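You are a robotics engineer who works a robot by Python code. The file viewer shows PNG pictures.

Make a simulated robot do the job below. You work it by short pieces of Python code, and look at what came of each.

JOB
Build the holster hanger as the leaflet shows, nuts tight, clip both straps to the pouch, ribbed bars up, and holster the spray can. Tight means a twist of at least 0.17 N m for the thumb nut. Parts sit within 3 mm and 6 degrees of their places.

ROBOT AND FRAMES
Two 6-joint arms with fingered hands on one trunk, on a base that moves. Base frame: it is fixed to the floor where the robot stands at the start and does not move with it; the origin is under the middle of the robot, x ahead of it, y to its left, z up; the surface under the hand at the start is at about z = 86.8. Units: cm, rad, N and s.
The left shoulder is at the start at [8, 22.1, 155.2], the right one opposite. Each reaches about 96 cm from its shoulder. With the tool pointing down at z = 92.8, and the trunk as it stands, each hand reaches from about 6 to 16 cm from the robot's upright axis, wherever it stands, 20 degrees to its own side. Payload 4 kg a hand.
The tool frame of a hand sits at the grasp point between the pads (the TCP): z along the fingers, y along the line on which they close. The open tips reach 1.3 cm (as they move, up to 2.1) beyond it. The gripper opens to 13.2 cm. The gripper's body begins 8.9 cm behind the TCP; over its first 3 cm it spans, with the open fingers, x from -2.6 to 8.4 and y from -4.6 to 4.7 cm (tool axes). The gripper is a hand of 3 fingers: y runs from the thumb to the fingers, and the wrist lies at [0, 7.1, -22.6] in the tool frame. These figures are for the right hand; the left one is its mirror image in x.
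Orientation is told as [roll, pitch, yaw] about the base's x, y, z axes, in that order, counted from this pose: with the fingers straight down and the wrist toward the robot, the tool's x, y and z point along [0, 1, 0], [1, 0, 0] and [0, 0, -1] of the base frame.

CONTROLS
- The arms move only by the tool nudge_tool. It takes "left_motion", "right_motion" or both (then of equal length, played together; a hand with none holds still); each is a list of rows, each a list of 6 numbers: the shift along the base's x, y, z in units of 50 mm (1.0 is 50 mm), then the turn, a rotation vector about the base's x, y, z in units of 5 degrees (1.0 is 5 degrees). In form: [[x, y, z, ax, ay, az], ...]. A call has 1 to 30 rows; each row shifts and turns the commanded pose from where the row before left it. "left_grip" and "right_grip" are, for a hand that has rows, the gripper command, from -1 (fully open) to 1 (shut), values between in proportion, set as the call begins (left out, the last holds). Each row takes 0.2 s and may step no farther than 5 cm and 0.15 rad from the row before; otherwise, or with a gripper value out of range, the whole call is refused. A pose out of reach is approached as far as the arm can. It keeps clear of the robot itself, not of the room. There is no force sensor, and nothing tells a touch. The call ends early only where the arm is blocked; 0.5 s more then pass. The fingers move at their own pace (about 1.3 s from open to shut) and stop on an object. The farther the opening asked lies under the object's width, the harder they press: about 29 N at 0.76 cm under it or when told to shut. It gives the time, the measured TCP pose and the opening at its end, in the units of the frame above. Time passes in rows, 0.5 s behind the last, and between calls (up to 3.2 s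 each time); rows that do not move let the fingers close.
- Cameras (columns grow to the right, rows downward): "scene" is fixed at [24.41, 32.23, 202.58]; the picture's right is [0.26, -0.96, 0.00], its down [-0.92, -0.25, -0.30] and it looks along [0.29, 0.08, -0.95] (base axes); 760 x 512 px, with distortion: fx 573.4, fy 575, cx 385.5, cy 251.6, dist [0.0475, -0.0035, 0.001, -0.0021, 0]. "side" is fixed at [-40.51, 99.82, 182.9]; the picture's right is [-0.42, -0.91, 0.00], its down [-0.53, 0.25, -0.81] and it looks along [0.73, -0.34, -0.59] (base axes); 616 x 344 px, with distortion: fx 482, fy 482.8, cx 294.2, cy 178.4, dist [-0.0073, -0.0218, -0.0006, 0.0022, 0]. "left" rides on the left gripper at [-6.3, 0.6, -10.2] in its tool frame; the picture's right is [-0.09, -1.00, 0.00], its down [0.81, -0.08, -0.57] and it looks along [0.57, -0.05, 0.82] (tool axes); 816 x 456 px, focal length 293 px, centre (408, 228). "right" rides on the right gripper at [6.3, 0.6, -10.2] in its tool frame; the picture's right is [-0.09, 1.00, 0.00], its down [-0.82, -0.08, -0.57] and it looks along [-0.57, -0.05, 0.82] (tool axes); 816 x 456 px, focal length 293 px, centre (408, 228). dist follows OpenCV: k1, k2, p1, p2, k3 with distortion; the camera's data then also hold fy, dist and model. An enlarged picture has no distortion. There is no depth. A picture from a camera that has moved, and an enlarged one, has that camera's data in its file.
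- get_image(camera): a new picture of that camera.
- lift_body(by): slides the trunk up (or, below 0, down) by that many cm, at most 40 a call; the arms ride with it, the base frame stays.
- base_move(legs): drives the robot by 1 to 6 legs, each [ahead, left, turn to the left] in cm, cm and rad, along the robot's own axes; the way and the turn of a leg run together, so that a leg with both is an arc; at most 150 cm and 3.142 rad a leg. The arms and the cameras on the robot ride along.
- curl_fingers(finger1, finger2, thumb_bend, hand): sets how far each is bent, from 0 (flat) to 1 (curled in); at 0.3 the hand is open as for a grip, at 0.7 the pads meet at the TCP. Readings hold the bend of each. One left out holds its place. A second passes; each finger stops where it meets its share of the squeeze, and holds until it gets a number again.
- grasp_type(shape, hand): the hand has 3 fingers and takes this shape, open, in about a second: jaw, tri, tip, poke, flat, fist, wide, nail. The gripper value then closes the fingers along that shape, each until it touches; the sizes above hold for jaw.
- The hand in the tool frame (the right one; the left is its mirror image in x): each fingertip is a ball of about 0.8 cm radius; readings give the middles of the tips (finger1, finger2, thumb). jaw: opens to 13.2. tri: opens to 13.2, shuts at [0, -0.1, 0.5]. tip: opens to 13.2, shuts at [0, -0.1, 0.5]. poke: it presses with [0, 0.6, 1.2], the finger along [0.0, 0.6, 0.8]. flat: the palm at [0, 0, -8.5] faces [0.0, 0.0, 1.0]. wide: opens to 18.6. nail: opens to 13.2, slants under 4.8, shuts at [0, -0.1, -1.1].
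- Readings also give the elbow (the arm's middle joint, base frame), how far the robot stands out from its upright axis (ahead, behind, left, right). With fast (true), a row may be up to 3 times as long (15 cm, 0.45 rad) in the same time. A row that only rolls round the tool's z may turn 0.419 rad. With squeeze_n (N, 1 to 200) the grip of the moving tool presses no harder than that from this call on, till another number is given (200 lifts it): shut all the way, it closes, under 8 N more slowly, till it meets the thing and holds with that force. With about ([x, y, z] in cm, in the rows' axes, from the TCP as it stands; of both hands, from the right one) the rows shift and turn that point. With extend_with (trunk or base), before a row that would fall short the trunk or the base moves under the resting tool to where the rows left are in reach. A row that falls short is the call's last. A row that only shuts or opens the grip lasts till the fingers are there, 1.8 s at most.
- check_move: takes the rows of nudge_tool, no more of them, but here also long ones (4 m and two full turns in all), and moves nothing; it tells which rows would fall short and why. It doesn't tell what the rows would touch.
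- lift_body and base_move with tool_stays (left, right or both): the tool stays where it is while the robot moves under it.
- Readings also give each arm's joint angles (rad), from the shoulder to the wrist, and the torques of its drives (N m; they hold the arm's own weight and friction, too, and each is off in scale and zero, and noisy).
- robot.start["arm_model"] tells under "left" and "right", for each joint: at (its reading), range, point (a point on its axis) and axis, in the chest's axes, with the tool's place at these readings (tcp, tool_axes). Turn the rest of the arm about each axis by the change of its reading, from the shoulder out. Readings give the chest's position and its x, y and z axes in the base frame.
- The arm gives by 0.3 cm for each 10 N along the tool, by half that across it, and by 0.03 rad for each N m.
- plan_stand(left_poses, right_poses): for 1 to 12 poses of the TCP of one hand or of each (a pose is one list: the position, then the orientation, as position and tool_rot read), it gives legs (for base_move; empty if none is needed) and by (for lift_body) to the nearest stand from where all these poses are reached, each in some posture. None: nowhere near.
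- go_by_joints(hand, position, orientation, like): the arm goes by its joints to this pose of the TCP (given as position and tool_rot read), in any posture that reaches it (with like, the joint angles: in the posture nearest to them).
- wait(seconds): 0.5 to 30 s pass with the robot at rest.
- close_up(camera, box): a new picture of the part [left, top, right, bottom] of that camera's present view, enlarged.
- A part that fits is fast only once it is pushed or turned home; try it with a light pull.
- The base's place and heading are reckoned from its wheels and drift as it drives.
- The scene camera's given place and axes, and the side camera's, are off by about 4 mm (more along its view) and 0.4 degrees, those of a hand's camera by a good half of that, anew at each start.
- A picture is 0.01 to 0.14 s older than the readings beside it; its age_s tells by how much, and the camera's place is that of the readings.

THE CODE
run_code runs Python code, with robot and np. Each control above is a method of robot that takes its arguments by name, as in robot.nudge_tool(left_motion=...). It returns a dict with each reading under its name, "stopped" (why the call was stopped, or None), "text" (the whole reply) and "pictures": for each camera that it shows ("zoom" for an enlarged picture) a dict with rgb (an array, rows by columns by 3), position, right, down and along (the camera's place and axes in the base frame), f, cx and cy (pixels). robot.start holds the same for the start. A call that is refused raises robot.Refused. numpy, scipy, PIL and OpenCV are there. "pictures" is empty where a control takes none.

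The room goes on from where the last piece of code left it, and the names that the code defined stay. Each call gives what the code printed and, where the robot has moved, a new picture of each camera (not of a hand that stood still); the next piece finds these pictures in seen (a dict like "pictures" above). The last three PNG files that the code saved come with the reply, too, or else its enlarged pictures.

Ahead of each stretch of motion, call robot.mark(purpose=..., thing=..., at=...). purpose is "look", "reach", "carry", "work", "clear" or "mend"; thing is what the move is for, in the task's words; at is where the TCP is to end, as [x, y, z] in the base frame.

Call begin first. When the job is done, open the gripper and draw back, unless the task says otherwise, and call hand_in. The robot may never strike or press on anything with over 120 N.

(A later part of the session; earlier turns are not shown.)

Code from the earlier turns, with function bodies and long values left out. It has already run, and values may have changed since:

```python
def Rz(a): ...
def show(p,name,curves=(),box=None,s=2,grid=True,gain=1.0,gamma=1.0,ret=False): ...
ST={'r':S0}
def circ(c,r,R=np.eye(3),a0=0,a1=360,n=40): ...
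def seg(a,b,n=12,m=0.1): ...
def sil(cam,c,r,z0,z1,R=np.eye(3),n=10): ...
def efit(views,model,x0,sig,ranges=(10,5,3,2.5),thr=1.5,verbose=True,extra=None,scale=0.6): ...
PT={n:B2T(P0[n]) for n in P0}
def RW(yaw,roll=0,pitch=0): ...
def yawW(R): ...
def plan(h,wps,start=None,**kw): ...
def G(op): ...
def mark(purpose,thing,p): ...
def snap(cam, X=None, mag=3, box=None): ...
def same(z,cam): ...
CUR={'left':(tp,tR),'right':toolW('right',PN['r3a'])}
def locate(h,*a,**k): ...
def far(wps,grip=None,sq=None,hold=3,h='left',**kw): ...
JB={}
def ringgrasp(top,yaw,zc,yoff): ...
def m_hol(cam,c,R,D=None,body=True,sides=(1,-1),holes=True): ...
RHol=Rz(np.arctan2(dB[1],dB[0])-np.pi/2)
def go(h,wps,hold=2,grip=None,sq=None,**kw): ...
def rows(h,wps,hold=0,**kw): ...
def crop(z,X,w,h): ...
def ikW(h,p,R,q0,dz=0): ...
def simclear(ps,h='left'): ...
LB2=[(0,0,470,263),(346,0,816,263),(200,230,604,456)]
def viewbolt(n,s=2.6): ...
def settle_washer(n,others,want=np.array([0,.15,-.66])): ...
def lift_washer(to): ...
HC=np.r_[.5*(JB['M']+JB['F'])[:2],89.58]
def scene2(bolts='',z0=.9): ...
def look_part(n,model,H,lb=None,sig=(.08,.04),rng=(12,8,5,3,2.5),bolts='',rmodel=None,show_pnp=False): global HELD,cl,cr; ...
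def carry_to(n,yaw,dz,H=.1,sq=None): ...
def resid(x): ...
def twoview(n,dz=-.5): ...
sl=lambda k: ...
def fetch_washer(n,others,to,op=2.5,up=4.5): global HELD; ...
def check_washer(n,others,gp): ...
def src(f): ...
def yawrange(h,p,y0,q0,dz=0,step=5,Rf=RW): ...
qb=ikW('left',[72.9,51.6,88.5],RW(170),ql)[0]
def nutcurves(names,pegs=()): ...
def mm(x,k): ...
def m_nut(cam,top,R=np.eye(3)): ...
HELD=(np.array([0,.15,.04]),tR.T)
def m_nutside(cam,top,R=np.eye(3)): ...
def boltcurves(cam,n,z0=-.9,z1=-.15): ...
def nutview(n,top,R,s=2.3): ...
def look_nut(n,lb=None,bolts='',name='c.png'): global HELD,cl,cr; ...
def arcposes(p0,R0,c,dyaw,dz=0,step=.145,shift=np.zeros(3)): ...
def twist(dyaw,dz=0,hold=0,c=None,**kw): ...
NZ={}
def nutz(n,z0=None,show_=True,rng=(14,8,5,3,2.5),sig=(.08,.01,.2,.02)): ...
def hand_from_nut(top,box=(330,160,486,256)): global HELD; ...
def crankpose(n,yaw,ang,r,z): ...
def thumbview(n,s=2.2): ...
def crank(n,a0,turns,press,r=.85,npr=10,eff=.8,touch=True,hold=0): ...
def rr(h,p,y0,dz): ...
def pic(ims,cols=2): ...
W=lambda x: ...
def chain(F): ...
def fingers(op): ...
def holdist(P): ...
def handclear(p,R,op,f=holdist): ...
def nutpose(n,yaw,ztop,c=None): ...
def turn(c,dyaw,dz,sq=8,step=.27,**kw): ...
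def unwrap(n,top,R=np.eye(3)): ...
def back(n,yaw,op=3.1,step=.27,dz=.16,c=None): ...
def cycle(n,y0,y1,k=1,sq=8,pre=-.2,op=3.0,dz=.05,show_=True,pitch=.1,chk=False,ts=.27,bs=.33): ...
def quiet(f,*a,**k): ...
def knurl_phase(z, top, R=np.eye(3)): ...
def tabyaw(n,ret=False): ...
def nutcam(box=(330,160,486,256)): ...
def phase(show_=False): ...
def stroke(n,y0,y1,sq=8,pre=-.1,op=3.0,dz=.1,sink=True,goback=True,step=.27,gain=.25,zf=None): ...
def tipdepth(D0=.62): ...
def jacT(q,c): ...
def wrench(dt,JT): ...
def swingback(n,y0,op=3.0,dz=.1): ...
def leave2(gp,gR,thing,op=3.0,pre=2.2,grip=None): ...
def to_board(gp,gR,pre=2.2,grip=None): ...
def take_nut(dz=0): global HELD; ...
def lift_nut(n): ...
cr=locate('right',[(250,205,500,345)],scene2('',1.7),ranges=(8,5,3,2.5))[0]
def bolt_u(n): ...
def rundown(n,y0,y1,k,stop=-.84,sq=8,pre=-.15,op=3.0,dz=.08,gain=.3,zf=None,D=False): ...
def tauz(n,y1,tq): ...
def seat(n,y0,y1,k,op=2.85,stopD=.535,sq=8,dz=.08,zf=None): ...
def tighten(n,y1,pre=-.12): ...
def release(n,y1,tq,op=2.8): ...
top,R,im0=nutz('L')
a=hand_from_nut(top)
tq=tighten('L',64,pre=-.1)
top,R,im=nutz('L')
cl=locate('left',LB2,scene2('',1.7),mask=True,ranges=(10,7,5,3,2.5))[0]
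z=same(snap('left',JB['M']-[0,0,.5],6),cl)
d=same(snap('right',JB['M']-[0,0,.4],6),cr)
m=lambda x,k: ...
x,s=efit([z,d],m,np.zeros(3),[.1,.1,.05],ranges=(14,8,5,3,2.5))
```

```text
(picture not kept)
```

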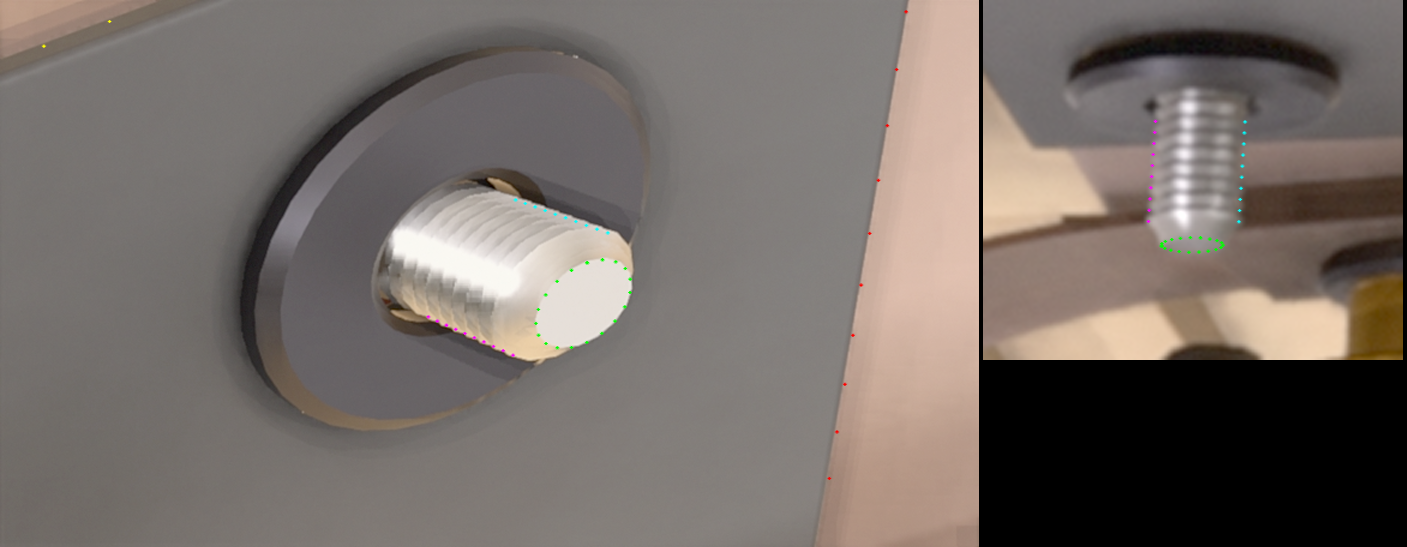

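```python
JB['M']=np.array([66.66,-9.17,90.83])
gp,gR=ringgrasp(PT['n3'],150,PT['n3'][2]-.4,.15)
mark('clear','thumb nut on bolt L',CUR['left'][0]+[0,1.5,3.4]);mark('reach','thumb nut',gp)
to_board(gp,gR,grip=G(3.3))
cl=locate('left',[(300,130,520,253),(480,0,816,188)],nutcurves(['n3','n4']),mask=True,ranges=(20,14,9,5,3,2.5),name='a.png')[0]
tp,tR=CUR['left'];print('off',tp-gp,'nut top in tool',tR.T@(PT['n3']-tp))
d=same(snap('right',np.array([61,-13,91]),4),cr);t=np.radians(np.arange(0,181,6))
cv=[np.c_[HC[0]+2.68*np.cos(t),t*0-13.05,90.7+2.68*np.sin(t)]]+[seg(np.array([HC[0]+s*2.68,-13.05,88.6]),np.array([HC[0]+s*2.68,-13.05,90.7])) for s in(1,-1)]
pic([show(d,None,cv,s=1.8,gamma=.6,grid=False)])
```

```text
min margin 0.10, can clearance 18.1, elbow z 102.4
holster clearance 1.6450061058722862
left at [89.56 52.22 91.14] yaw 149.8 off [0.07 0.29 0.32] [ 0.46 -0.48 -0.2 ] open 3.37 t 633.0 chest z 139.4
fit ['111/280 med 0.61', '116/280 med 0.46']
left pnp d [-0.26  0.07 -0.17] [-0.14  0.09  0.11] sd [0.02 0.02 0.01] tool [89.386 52.227 91.077] yaw 149.92 tilt [ 0.32 -0.17] vs CUR [-0.17  0.01 -0.06]
   actual-cmd [0.1  0.81 0.32] [-0.19 -0.26 -0.3 ]
off [0.153 0.443 2.672] nut top in tool [0.461 0.078 2.741]
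at 633 s; pictures: scene, left, side, a.png, p34.png
```

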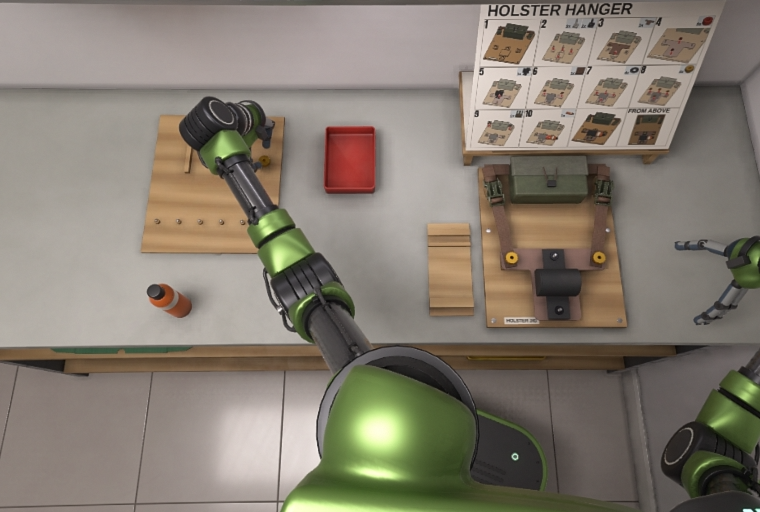

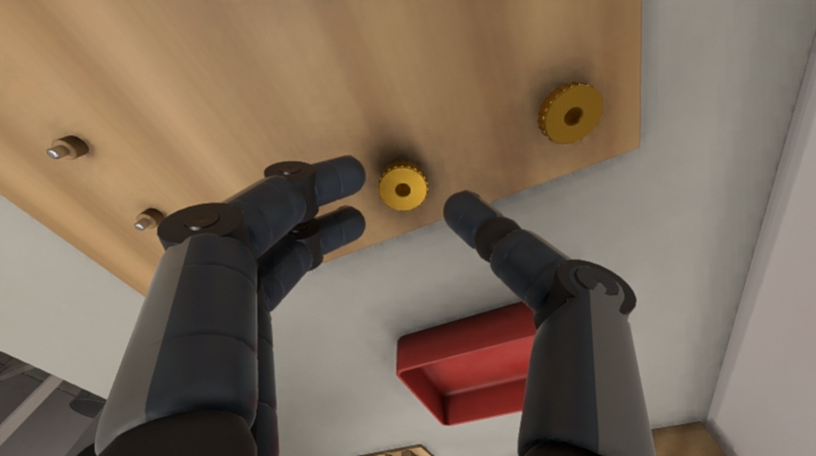

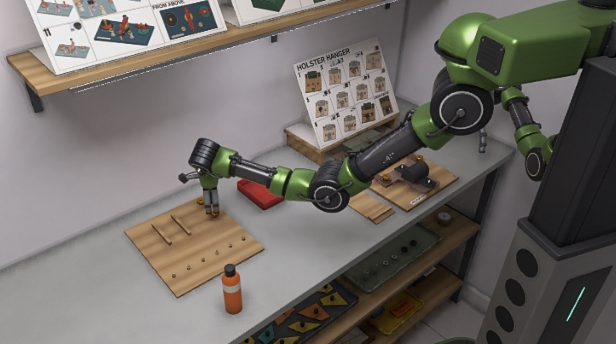

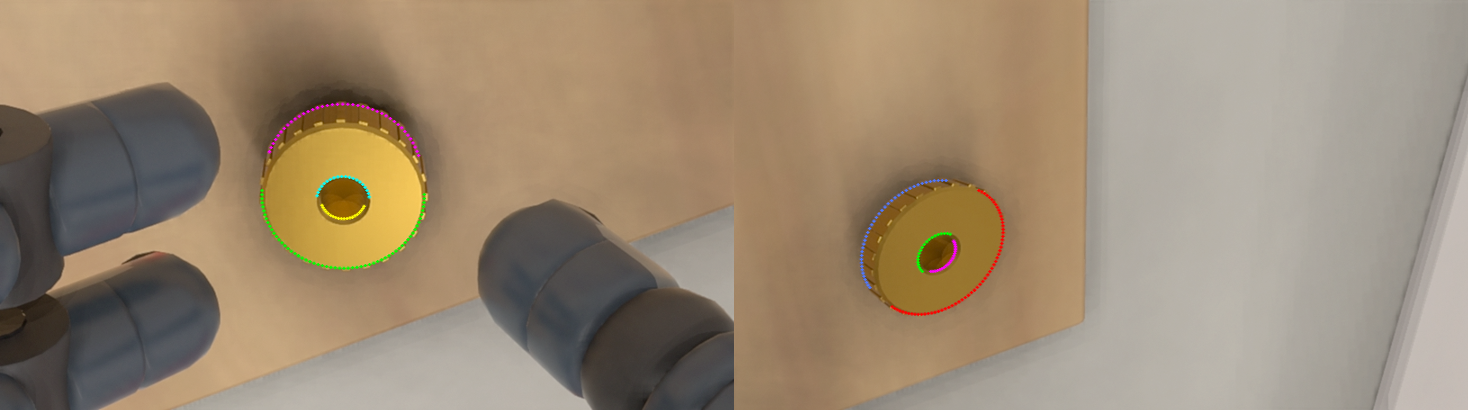

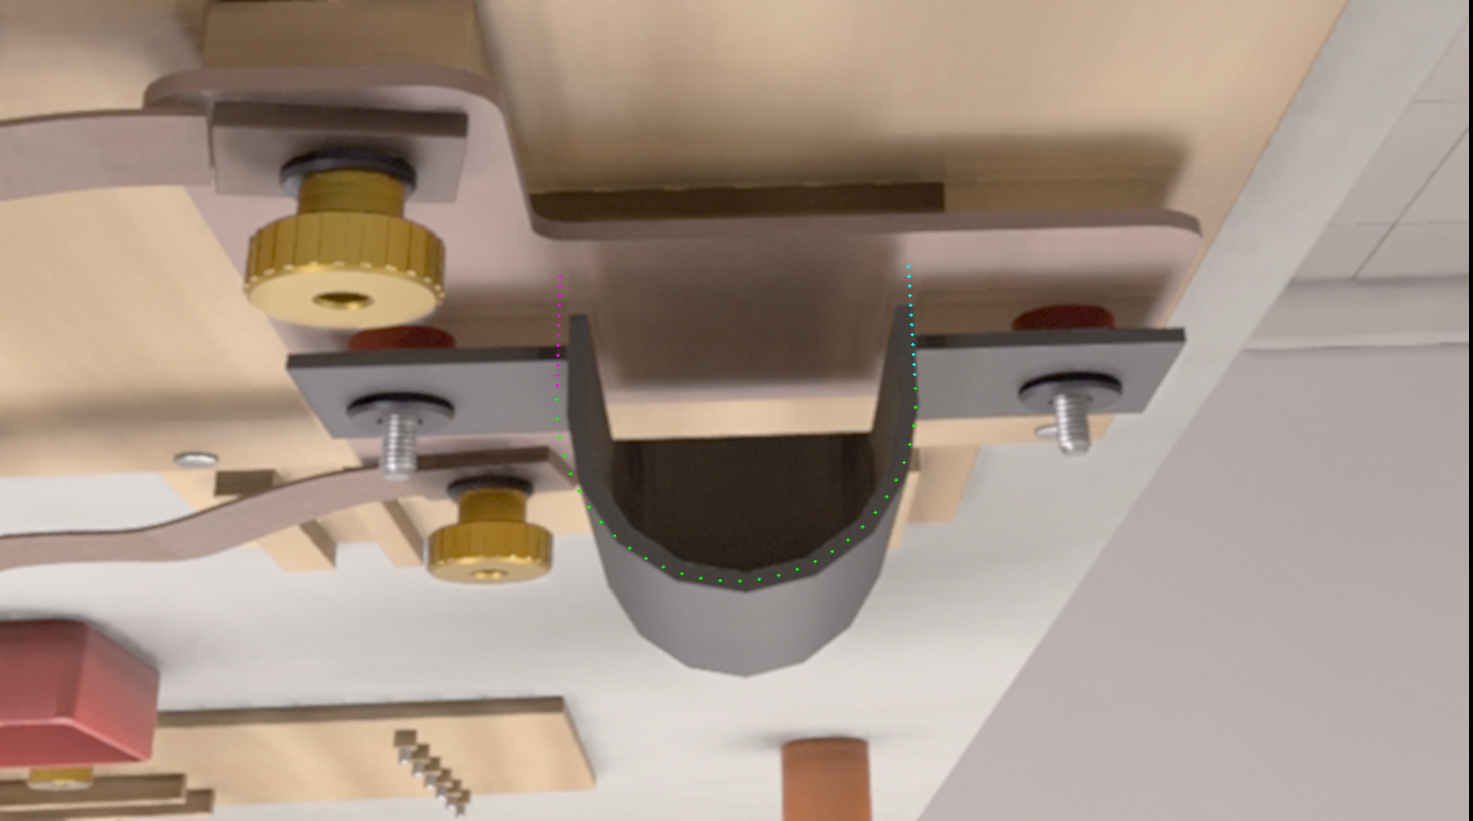

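```python
def holdist(P):
    a=P[:,0]-60.99;zz=np.maximum(P[:,2]-90.85,0);d=np.hypot(a,zz)-2.64;e=np.maximum(np.maximum(-13.05-P[:,1],P[:,1]+5.0),0)
    return np.where(e>0,np.hypot(np.maximum(d,0),e),d)
def handclear(p,R,op,f=None):
    m=9;f=f or holdist
    for c,r in fingers(op):
        t=np.linspace(0,2,21);P=np.array([np.interp(t,[0,1,2],c[:,k]) for k in range(3)]).T;rr_=np.interp(t,[0,1,2],r)
        m=min(m,(f(p+P@R.T)-rr_).min())
    return m
g2=gp+[0.05,.15,.12]
go('left',[(g2+[0,0,1.0],gR),(g2,gR)],hold=1,grip=G(3.0))
cl=locate('left',[(320,135,520,247),(500,0,816,177)],nutcurves(['n3','n4']),mask=True,ranges=(20,14,9,5,3,2.5),name='c.png')[0]
tp,tR=CUR['left'];print('off',tp-gp,'nut top in tool',tR.T@(PT['n3']-tp),ST['r']['left_fingertips'])
```

```text
left at [89.4  51.73 88.37] yaw 149.8 off [ 0.11 -0.21 -0.15] [-0.06 -0.1  -0.2 ] open 3.03 t 633.8 chest z 139.4
fit ['110/280 med 0.48', '110/280 med 0.55']
left pnp d [-0.2   0.17 -0.15] [-0.11 -0.15  0.28] sd [0.01 0.02 0.01] tool [89.247 51.796 88.339] yaw 149.98 tilt [ 0.02 -0.19] vs CUR [-0.04 -0.14 -0.19]
   actual-cmd [0.06 0.67 0.13] [-0.37 -0.28 -0.32]
off [ 0.014  0.012 -0.066] nut top in tool [0.018 0.156 0.004] [[-1.22, 2.33, 0.67], [1.16, 2.29, 0.58], [0.05, -2.39, 0.38]]
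at 634 s; pictures: scene, left, side, c.png
```

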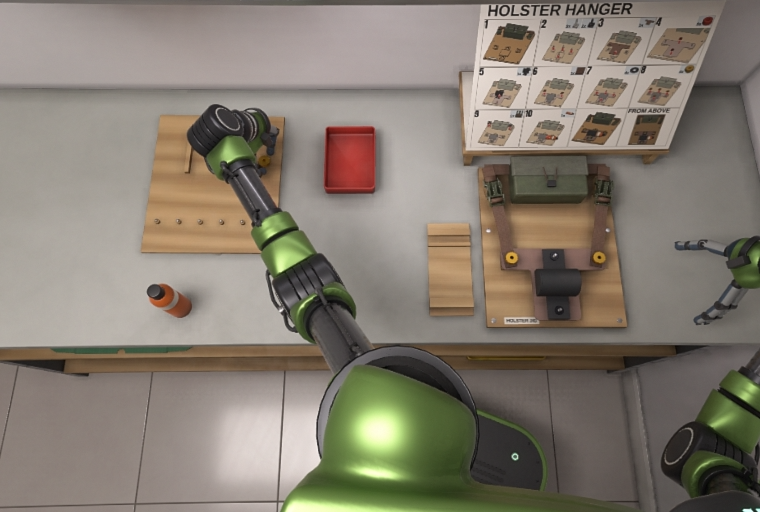

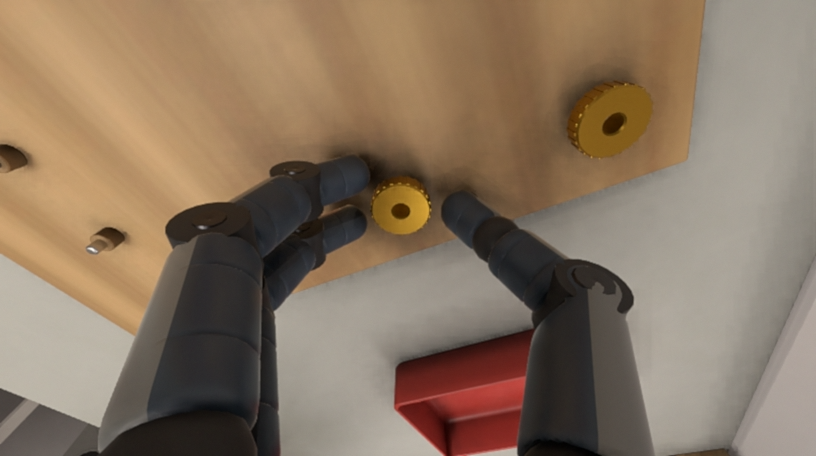

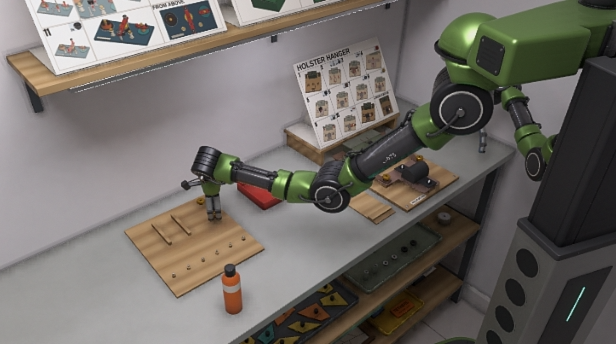

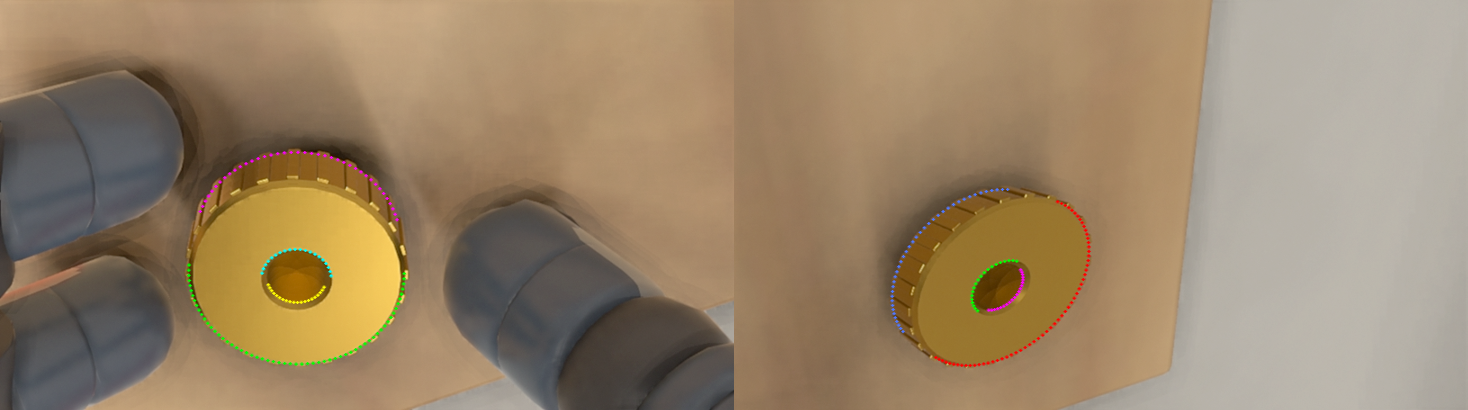

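```python
take_nut();lift_nut('M')
assert abs(HELD[0][2])<.25 and np.linalg.norm(HELD[0][:2]-[0,.15])<.35
for zt in(1.0,.6):
    print(zt,[(y,round(handclear(*nutpose('M',y,JB['M'][2]+zt+.05),2.75),2),round(handclear(*nutpose('M',y,JB['M'][2]+zt+.05),1.8),2)) for y in(48,51,54,57,108,111,114,117)])
tp,tR=CUR['left'];R=RW(112);p=JB['M']+[0,0,.5+1.5]-R@HELD[0]
wps=[(tp+[-1.5,-4,3.2],Rz(-.04)@tR),(np.array([76,27,95.8]),RW(130)),(p+[1,7,3.],RW(116)),(p+[0,0,1.6],R),(p,R)]
ps,_=plan('left',wps);m_=simclear(ps);hc=min(handclear(a,b,1.9) for a,b in ps);print(hc);assert m_[0]>.03 and m_[1]>2 and hc>.3
far(wps,hold=2)
e,R=look_nut('M',lb=LB2,bolts='',name='c.png')
```

```text
left open 1.61 [[-1.22, 1.45, 0.48], [1.19, 1.56, 0.42], [0.0, -1.75, 0.43]] [0.66, 0.65, 0.64]
left at [89.39 51.56 90.87] yaw 149.8 off [ 0.14 -0.23  0.13] [ 0.13 -0.08 -0.18] open 1.68 t 636.2 chest z 139.4
fit ['94/140 med 0.32']
part at [89.149 51.61  91.103] rot [ 0.2 -2.2 -0.1] moved [ 0.008 -0.09   0.182]
in tool [ 0.024  0.148 -0.102] axis [-0.039 -0.004  0.999] open 1.68
[[-1.22, 1.45, 0.48], [1.19, 1.56, 0.42], [0.0, -1.75, 0.43]]
1.0 [(48, np.float64(0.16), np.float64(0.43)), (51, np.float64(0.29), np.float64(0.55)), (54, np.float64(0.42), np.float64(0.66)), (57, np.float64(0.56), np.float64(0.79)), (108, np.float64(0.43), np.float64(0.56)), (111, np.float64(0.32), np.float64(0.47)), (114, np.float64(0.21), np.float64(0.38)), (117, np.float64(0.1), np.float64(0.29))]
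0.6 [(48, np.float64(-0.04), np.float64(0.24)), (51, np.float64(0.1), np.float64(0.36)), (54, np.float64(0.24), np.float64(0.48)), (57, np.float64(0.38), np.float64(0.62)), (108, np.float64(0.27), np.float64(0.41)), (111, np.float64(0.15), np.float64(0.3)), (114, np.float64(0.02), np.float64(0.19)), (117, np.float64(-0.1), np.float64(0.09))]
min margin 0.28, can clearance 18.0, elbow z 102.2
0.7768529148439678
left at [66.72 -9.06 92.96] yaw 111.7 off [ 0.06 -0.03  0.07] [ 0.16 -0.21 -0.05] open 1.52 t 641.5 chest z 139.5
fit ['103/404 med 0.33', '62/404 med 0.54', '53/404 med 1.16']
left pnp d [ 0.01  0.13 -0.24] [-0.07 -0.03  0.08] sd [0.01 0.01 0.01] tool [66.799 -9.111 92.924] yaw 111.69 tilt [-0.2 -0.3] vs CUR [ 0.08 -0.05 -0.04]
   actual-cmd [0.19 0.59 0.16] [-0.36  0.15 -0.38]
fit ['91/140 med 0.30']
part at [66.765 -8.998 93.037] rot [  0.1  -1.1 -38.3] moved [ 0.042 -0.016  0.011]
>>> bottom - tip [0.133 0.165 0.707] in tool [-0.009  0.117 -0.113] axis [-0.019  0.004  1.   ] open 1.52 tq [-0.07, 12.26, -0.24, 7.91, 0.3, 0.62, -0.12]
at 642 s; pictures: scene, left, side, p35.png, b.png, c.png
```

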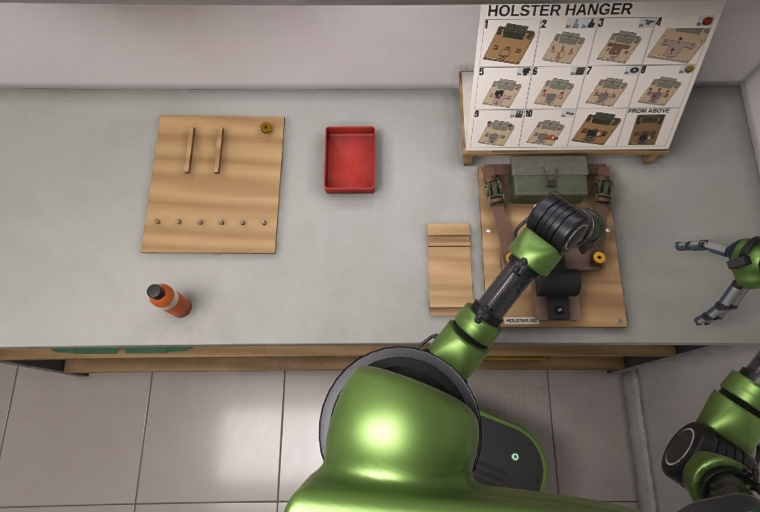

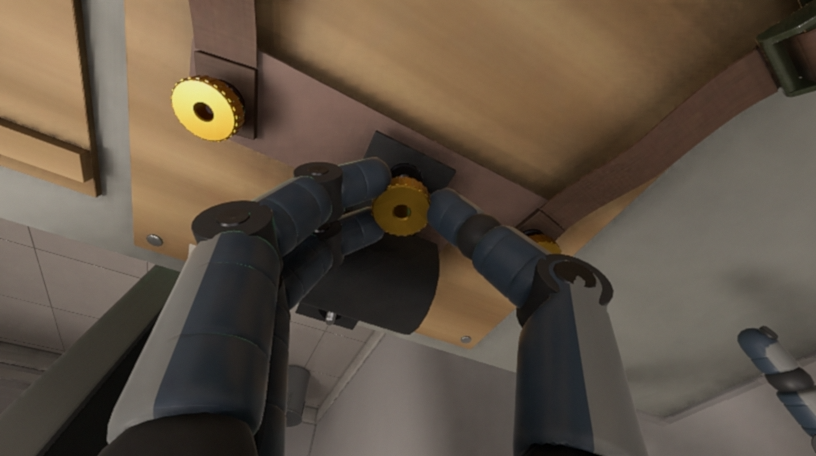

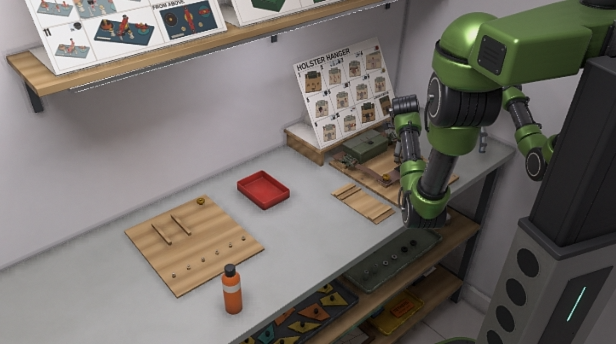

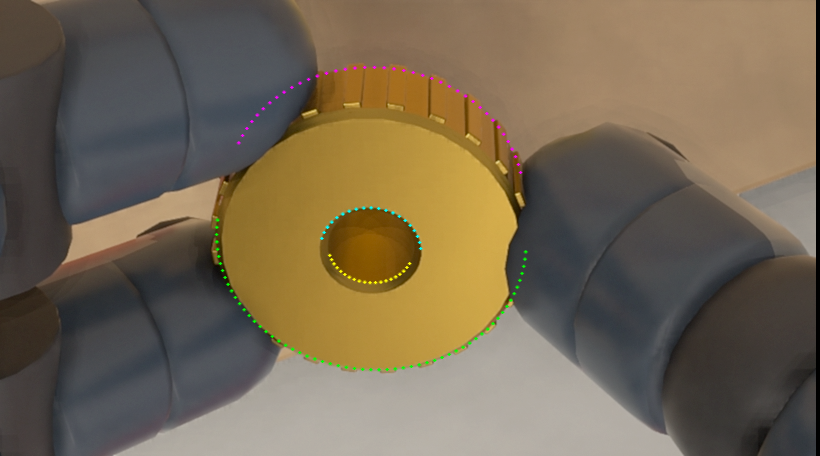

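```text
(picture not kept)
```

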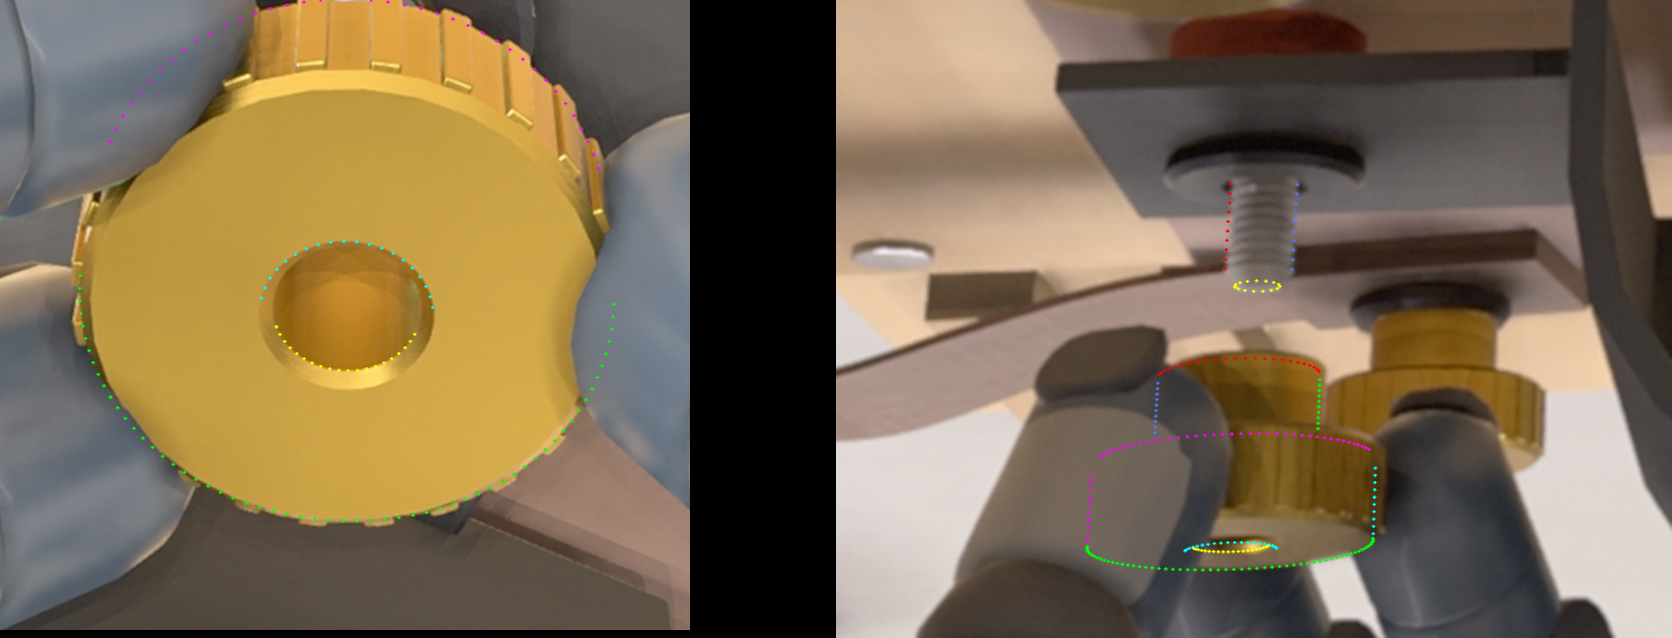

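```python
tp,tR=CUR['left'];p=tp+[-0.06,-0.13,-0.62]
rows('left',[(tp+[-.05,-.11,-.25],tR),(p,tR)],hold=1)
e,R=look_nut('M',lb=LB2,bolts='',name='d.png')
```

```text
left at [66.61 -9.21 92.3 ] yaw 111.7 off [-0.13  0.03 -0.  ] [ 0.11 -0.33  0.01] open 1.52 t 642.3 chest z 139.5
fit ['98/404 med 0.34', '60/404 med 0.55', '53/404 med 0.94']
left pnp d [ 0.07  0.02 -0.31] [-0.03  0.02  0.12] sd [0.01 0.01 0.01] tool [66.758 -9.278 92.328] yaw 111.65 tilt [-0.25 -0.27] vs CUR [ 0.02 -0.04  0.02]
   actual-cmd [0.21 0.55 0.19] [-0.33  0.21 -0.42]
fit ['93/140 med 0.27']
part at [66.735 -9.169 92.451] rot [  0.5  -0.2 -38.3] moved [ 0.011 -0.003  0.01 ]
>>> bottom - tip [0.084 0.011 0.121] in tool [-0.018  0.11  -0.124] axis [-0.006 -0.006  1.   ] open 1.52 tq [-0.33, 12.2, -0.16, 7.87, 0.28, 0.62, -0.13]
at 642 s; pictures: scene, left, side, b.png, d.png
```

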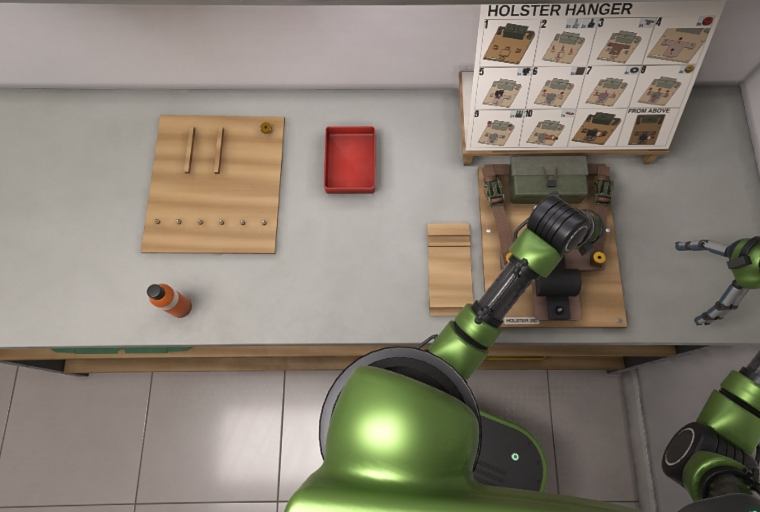

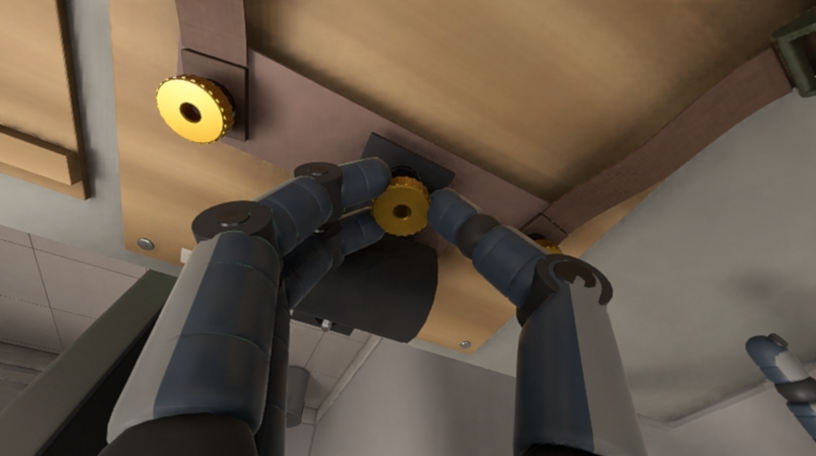

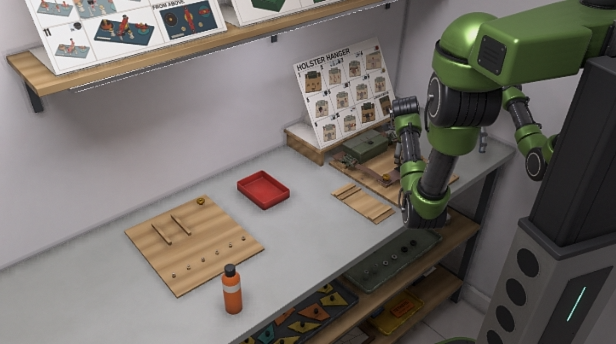

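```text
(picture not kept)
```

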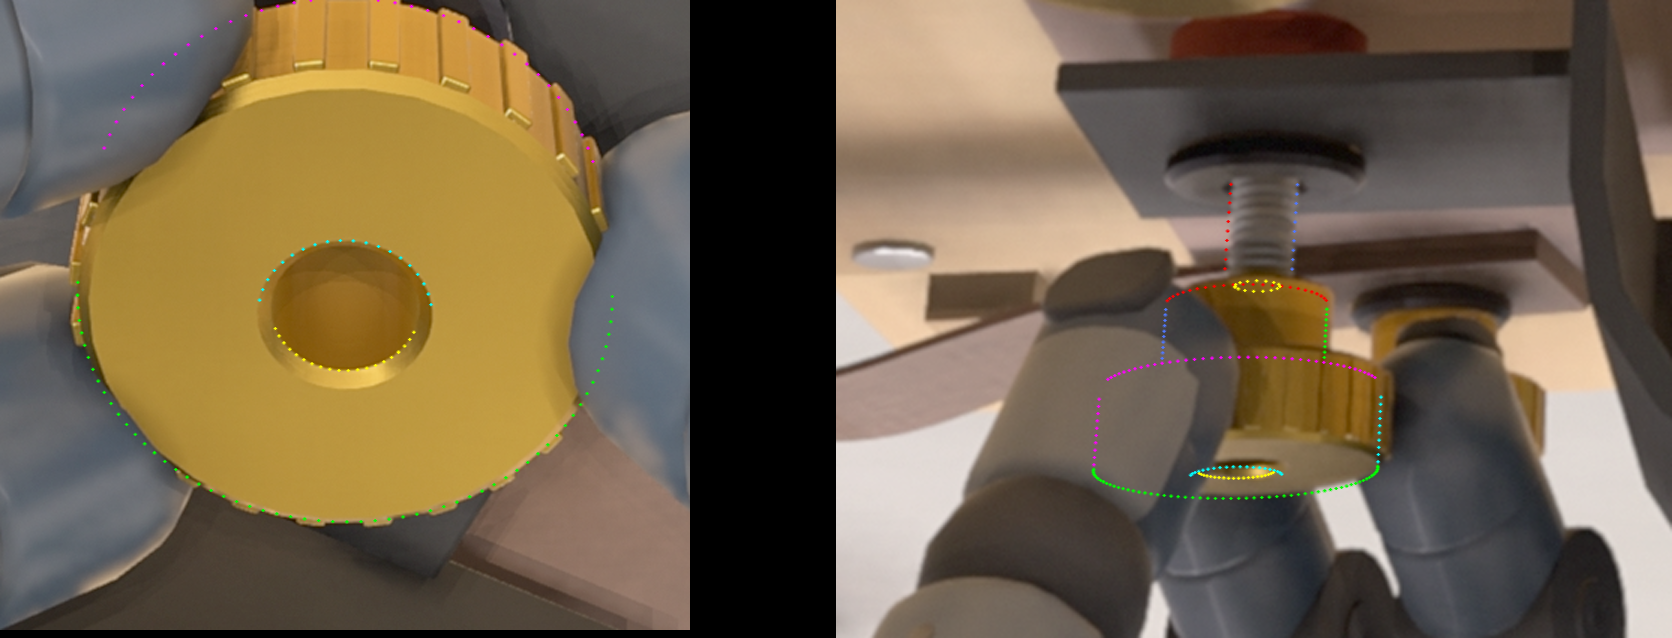

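```python
tp,tR=CUR['left'];p=tp+[-0.02,0.0,-0.76]
rows('left',[(tp+[-.02,0,-.35],tR),(p,tR)],hold=1)
e,R=look_nut('M',lb=LB2,bolts='',name='c.png')
top,R,im=nutz('M',z0=JB['M'][2]+.95)
```

```text
left at [66.62 -9.38 91.77] yaw 111.7 off [-0.12 -0.11  0.2 ] [ 0.08 -0.39  0.05] open 1.42 t 643.0 chest z 139.51
fit ['79/404 med 0.59', '39/404 med 1.03', '62/404 med 0.75']
left pnp d [ 0.21  0.04 -0.13] [-0.17  0.09  0.1 ] sd [0.01 0.01 0.01] tool [66.782 -9.331 91.658] yaw 111.67 tilt [-0.23 -0.35] vs CUR [ 0.04 -0.05  0.09]
   actual-cmd [0.25 0.5  0.28] [-0.41  0.18 -0.4 ]
fit ['91/140 med 0.24']
part at [66.773 -9.255 91.819] rot [  1.3   0.9 -38.3] moved [ 0.015 -0.034  0.039]
>>> bottom - tip [ 0.102 -0.046 -0.51 ] in tool [-0.019  0.073 -0.162] axis [ 0.008 -0.026  1.   ] open 1.42 tq [-1.2, 12.15, -0.2, 7.39, 0.31, 0.96, -0.13]
fit ['107/204 med 0.45']
nut M top [66.732 -9.171 91.743] bottom-tip -0.587 tilt [ 2.7 -0.7]
at 643 s; pictures: scene, left, side, b.png, c.png
```

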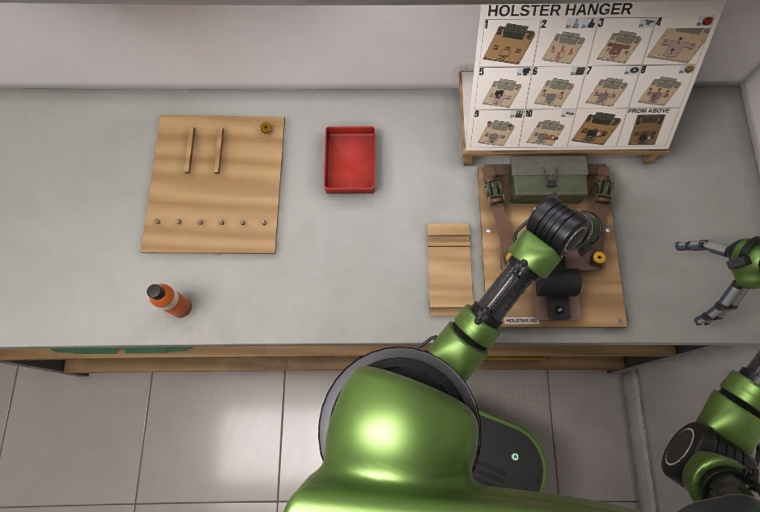

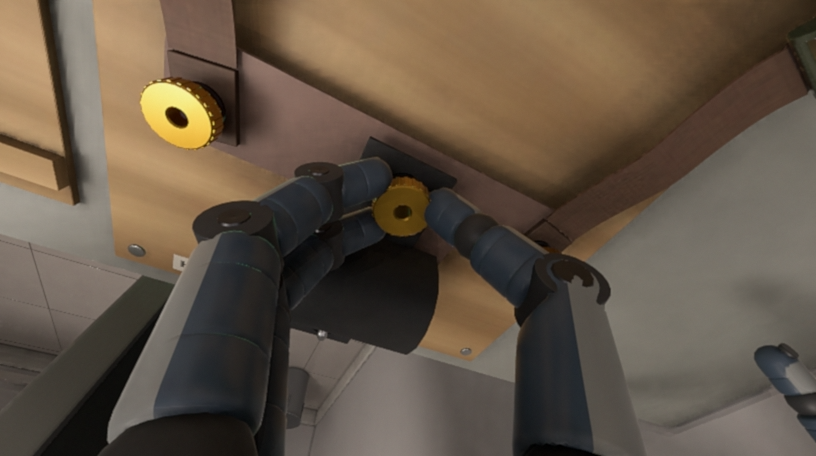

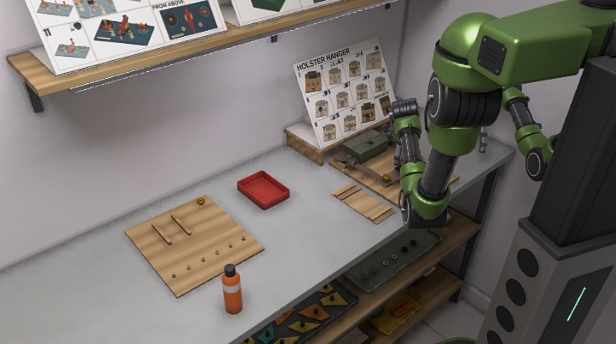

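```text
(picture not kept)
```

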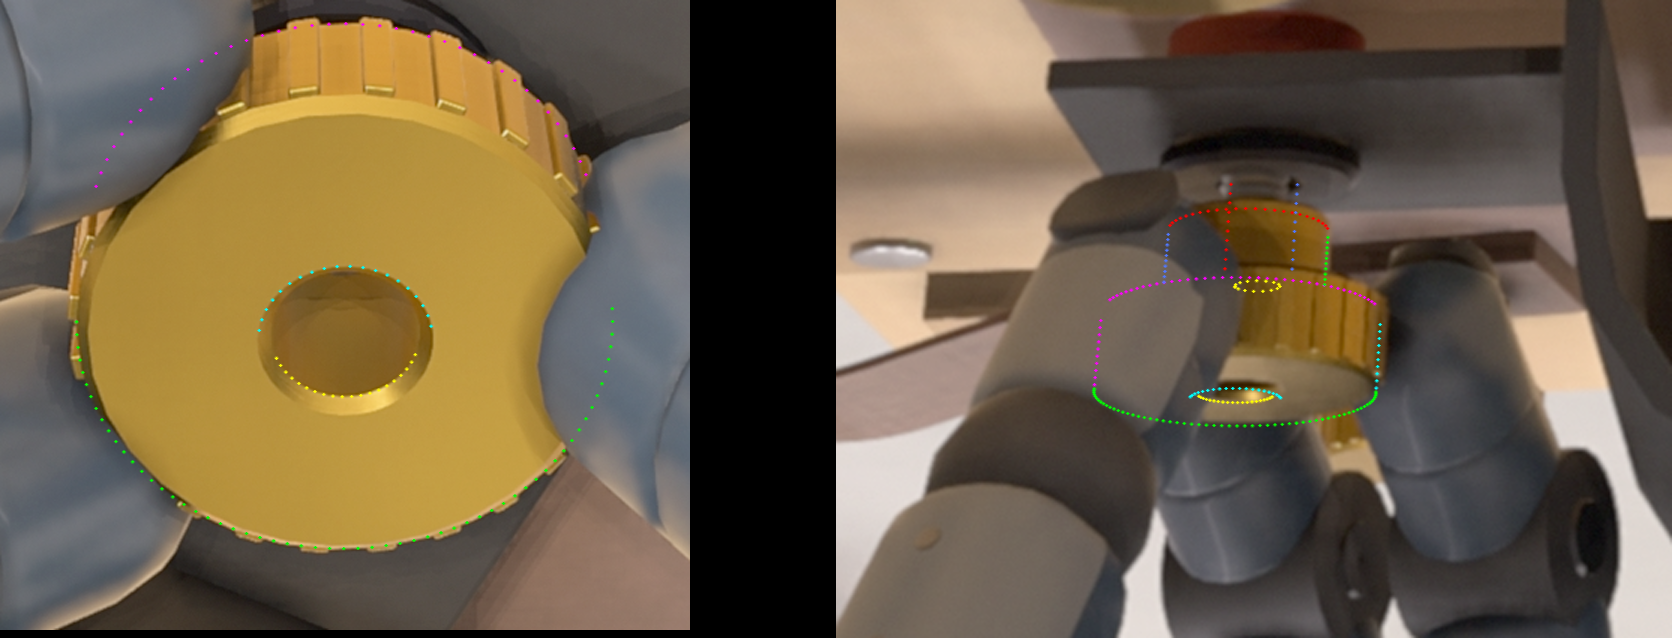

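```python
JB['M'][:2]=[66.68,-9.17]
mark('work','thumb nut on the far holster bolt',CUR['left'][0])
tp,tR=CUR['left'];top=np.r_[66.73,-9.25,NZ['M']];CUR['left']=(top-tR@HELD[0],tR);tp,tR=CUR['left']
rows('left',arcposes(tp,tR,top,52-yawW(tR),-.05,.145,shift=np.array([-.03,.07,0])));print(ST['r']['left_joint torques'])
swingback('M',113,op=2.8,dz=.02)
top,R,im=nutz('M');a=hand_from_nut(top);pic([im,a])
top,R=rundown('M',113,52,3,pre=-.2,op=2.8,dz=.02)
```

```text
left at [66.68 -9.25 91.65] yaw 52.4 off [ 0.04 -0.03  0.12] [-0.56 -0.65  0.4 ] open 1.57 t 645.0 chest z 139.5
[-1.47, 13.96, -0.22, 6.33, 0.49, 0.32, -0.21]
fit ['113/204 med 0.42']
nut M top [66.73  -9.17  91.748] bottom-tip -0.582 tilt [ 1.3 -0.1]
fit ['112/140 med 0.24']
part at [66.634 -9.174 91.932] rot [ 0.2 -1.  -0. ] moved [0.054 0.164 0.072]
nut in tool [-0.16   0.259  0.022] tool [66.684 -9.472 91.771] vs CUR [-0.054 -0.164 -0.072] vs cmd [0.157 0.343 0.127]
open 1.75 tq [-1.06 14.35  6.57  0.54  0.31 -0.22] depth -0.588 sank 0.005 tip 0.842 u 66.68 in tool [-0.02  0.19  0.03] t 651.4
open 1.76 tq [-0.02 15.16  7.    0.16  0.2  -0.14] depth -0.580 sank -0.008 tip 0.850 u 66.63 in tool [-0.    0.09  0.09] t 656.3
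open 1.62 tq [-0.43 14.24  6.69  0.31  0.02 -0.15] depth -0.609 sank 0.029 tip 0.821 u 66.66 in tool [0.05 0.17 0.12] t 660.7
at 661 s; pictures: scene, left, side, p36.png, p37.png
```

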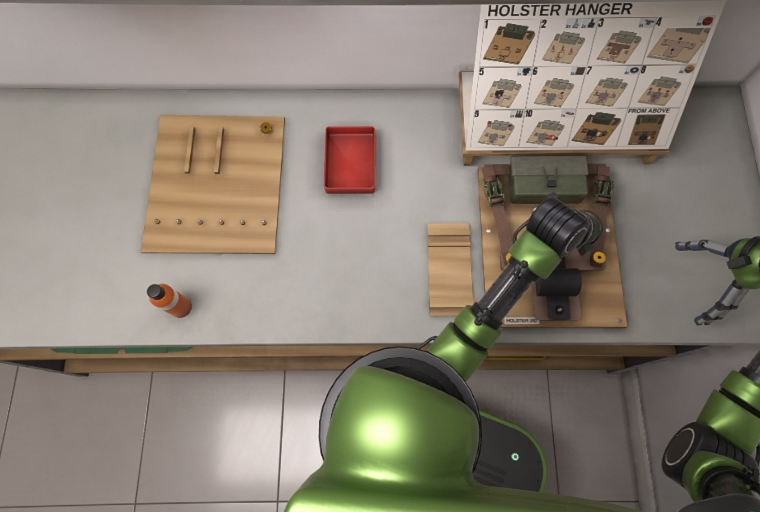

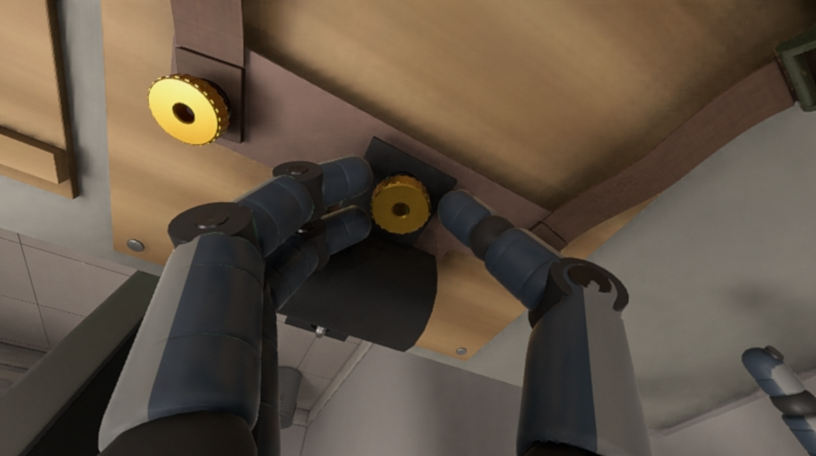

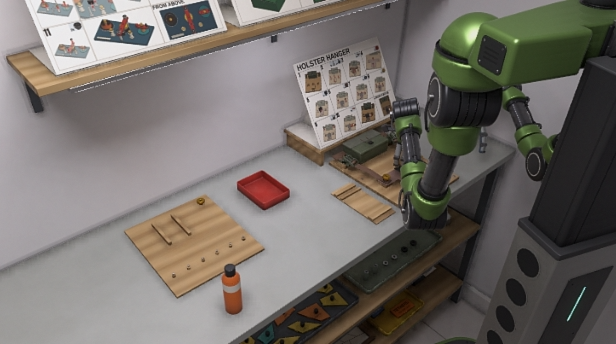

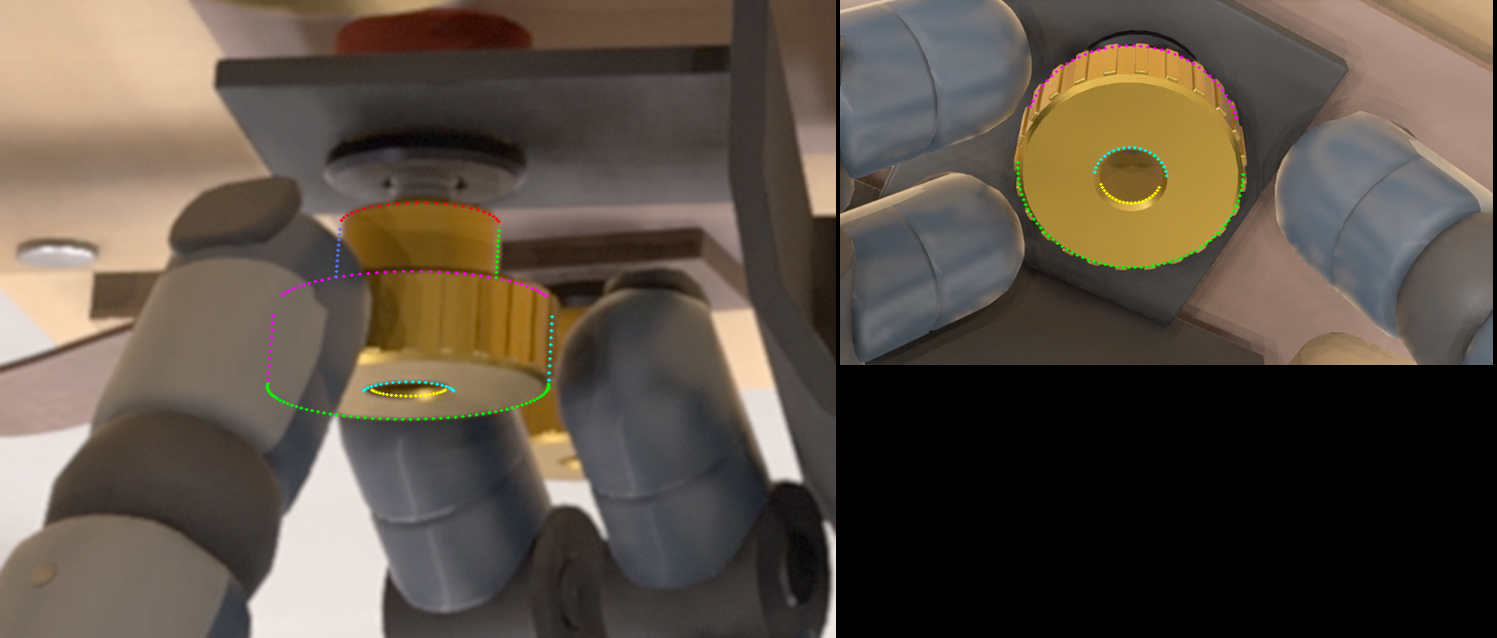

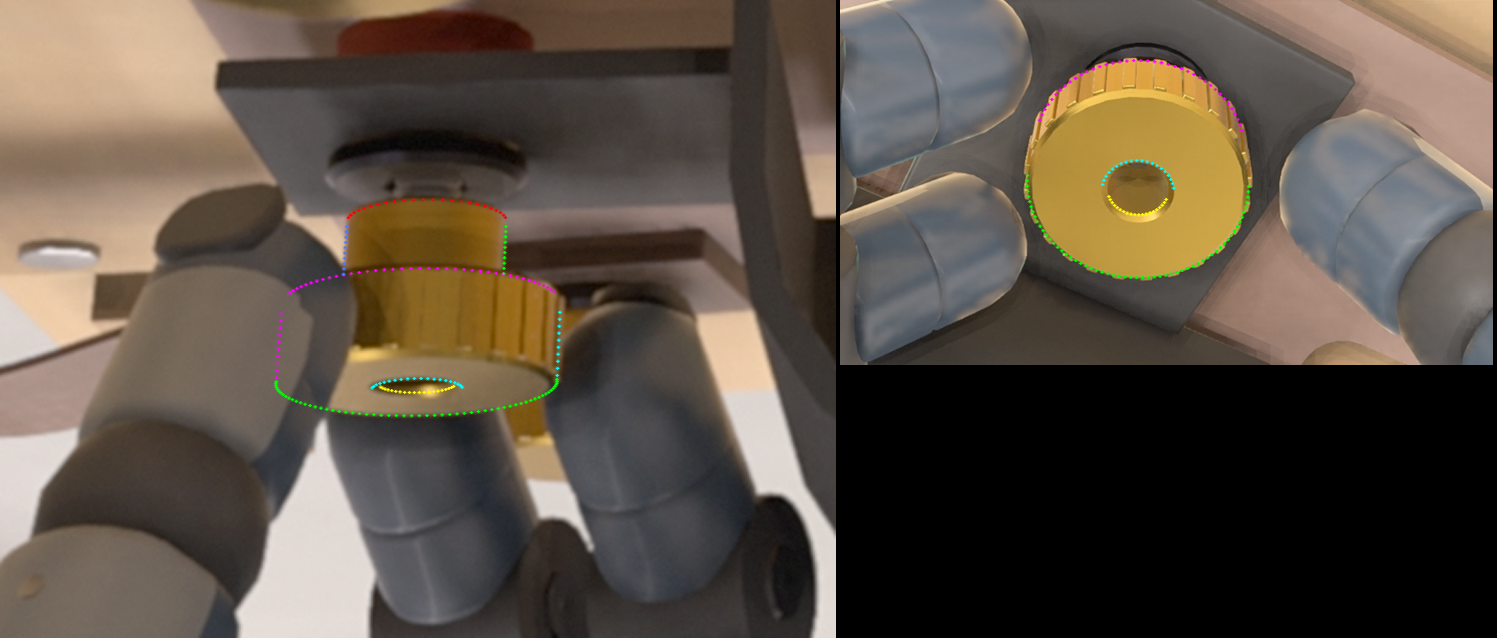

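```python
top,R=rundown('M',113,52,5,pre=-.18,op=2.8,dz=.02)
```

```text
open 1.84 tq [ 0.25 13.74  6.54  0.27 -0.18 -0.08] depth -0.626 sank 0.017 tip 0.804 u 66.66 in tool [0.08 0.34 0.1 ] t 665.1
open 1.62 tq [ 0.1  13.95  6.47  0.17 -0.13 -0.11] depth -0.642 sank 0.017 tip 0.788 u 66.65 in tool [ 0.01  0.14 -0.04] t 669.9
open 1.82 tq [ 0.68 15.    7.06  0.01  0.09 -0.21] depth -0.663 sank 0.021 tip 0.767 u 66.67 in tool [0.03 0.07 0.13] t 674.1
open 1.67 tq [-0.66 14.45  7.16  0.57 -0.12 -0.05] depth -0.665 sank 0.001 tip 0.765 u 66.64 in tool [ 0.05  0.28 -0.03] t 678.3
open 1.82 tq [-0.9  13.88  6.76  0.39 -0.22  0.02] depth -0.683 sank 0.018 tip 0.747 u 66.66 in tool [0.05 0.17 0.01] t 682.7
at 683 s; pictures: scene, side, p38.png
```

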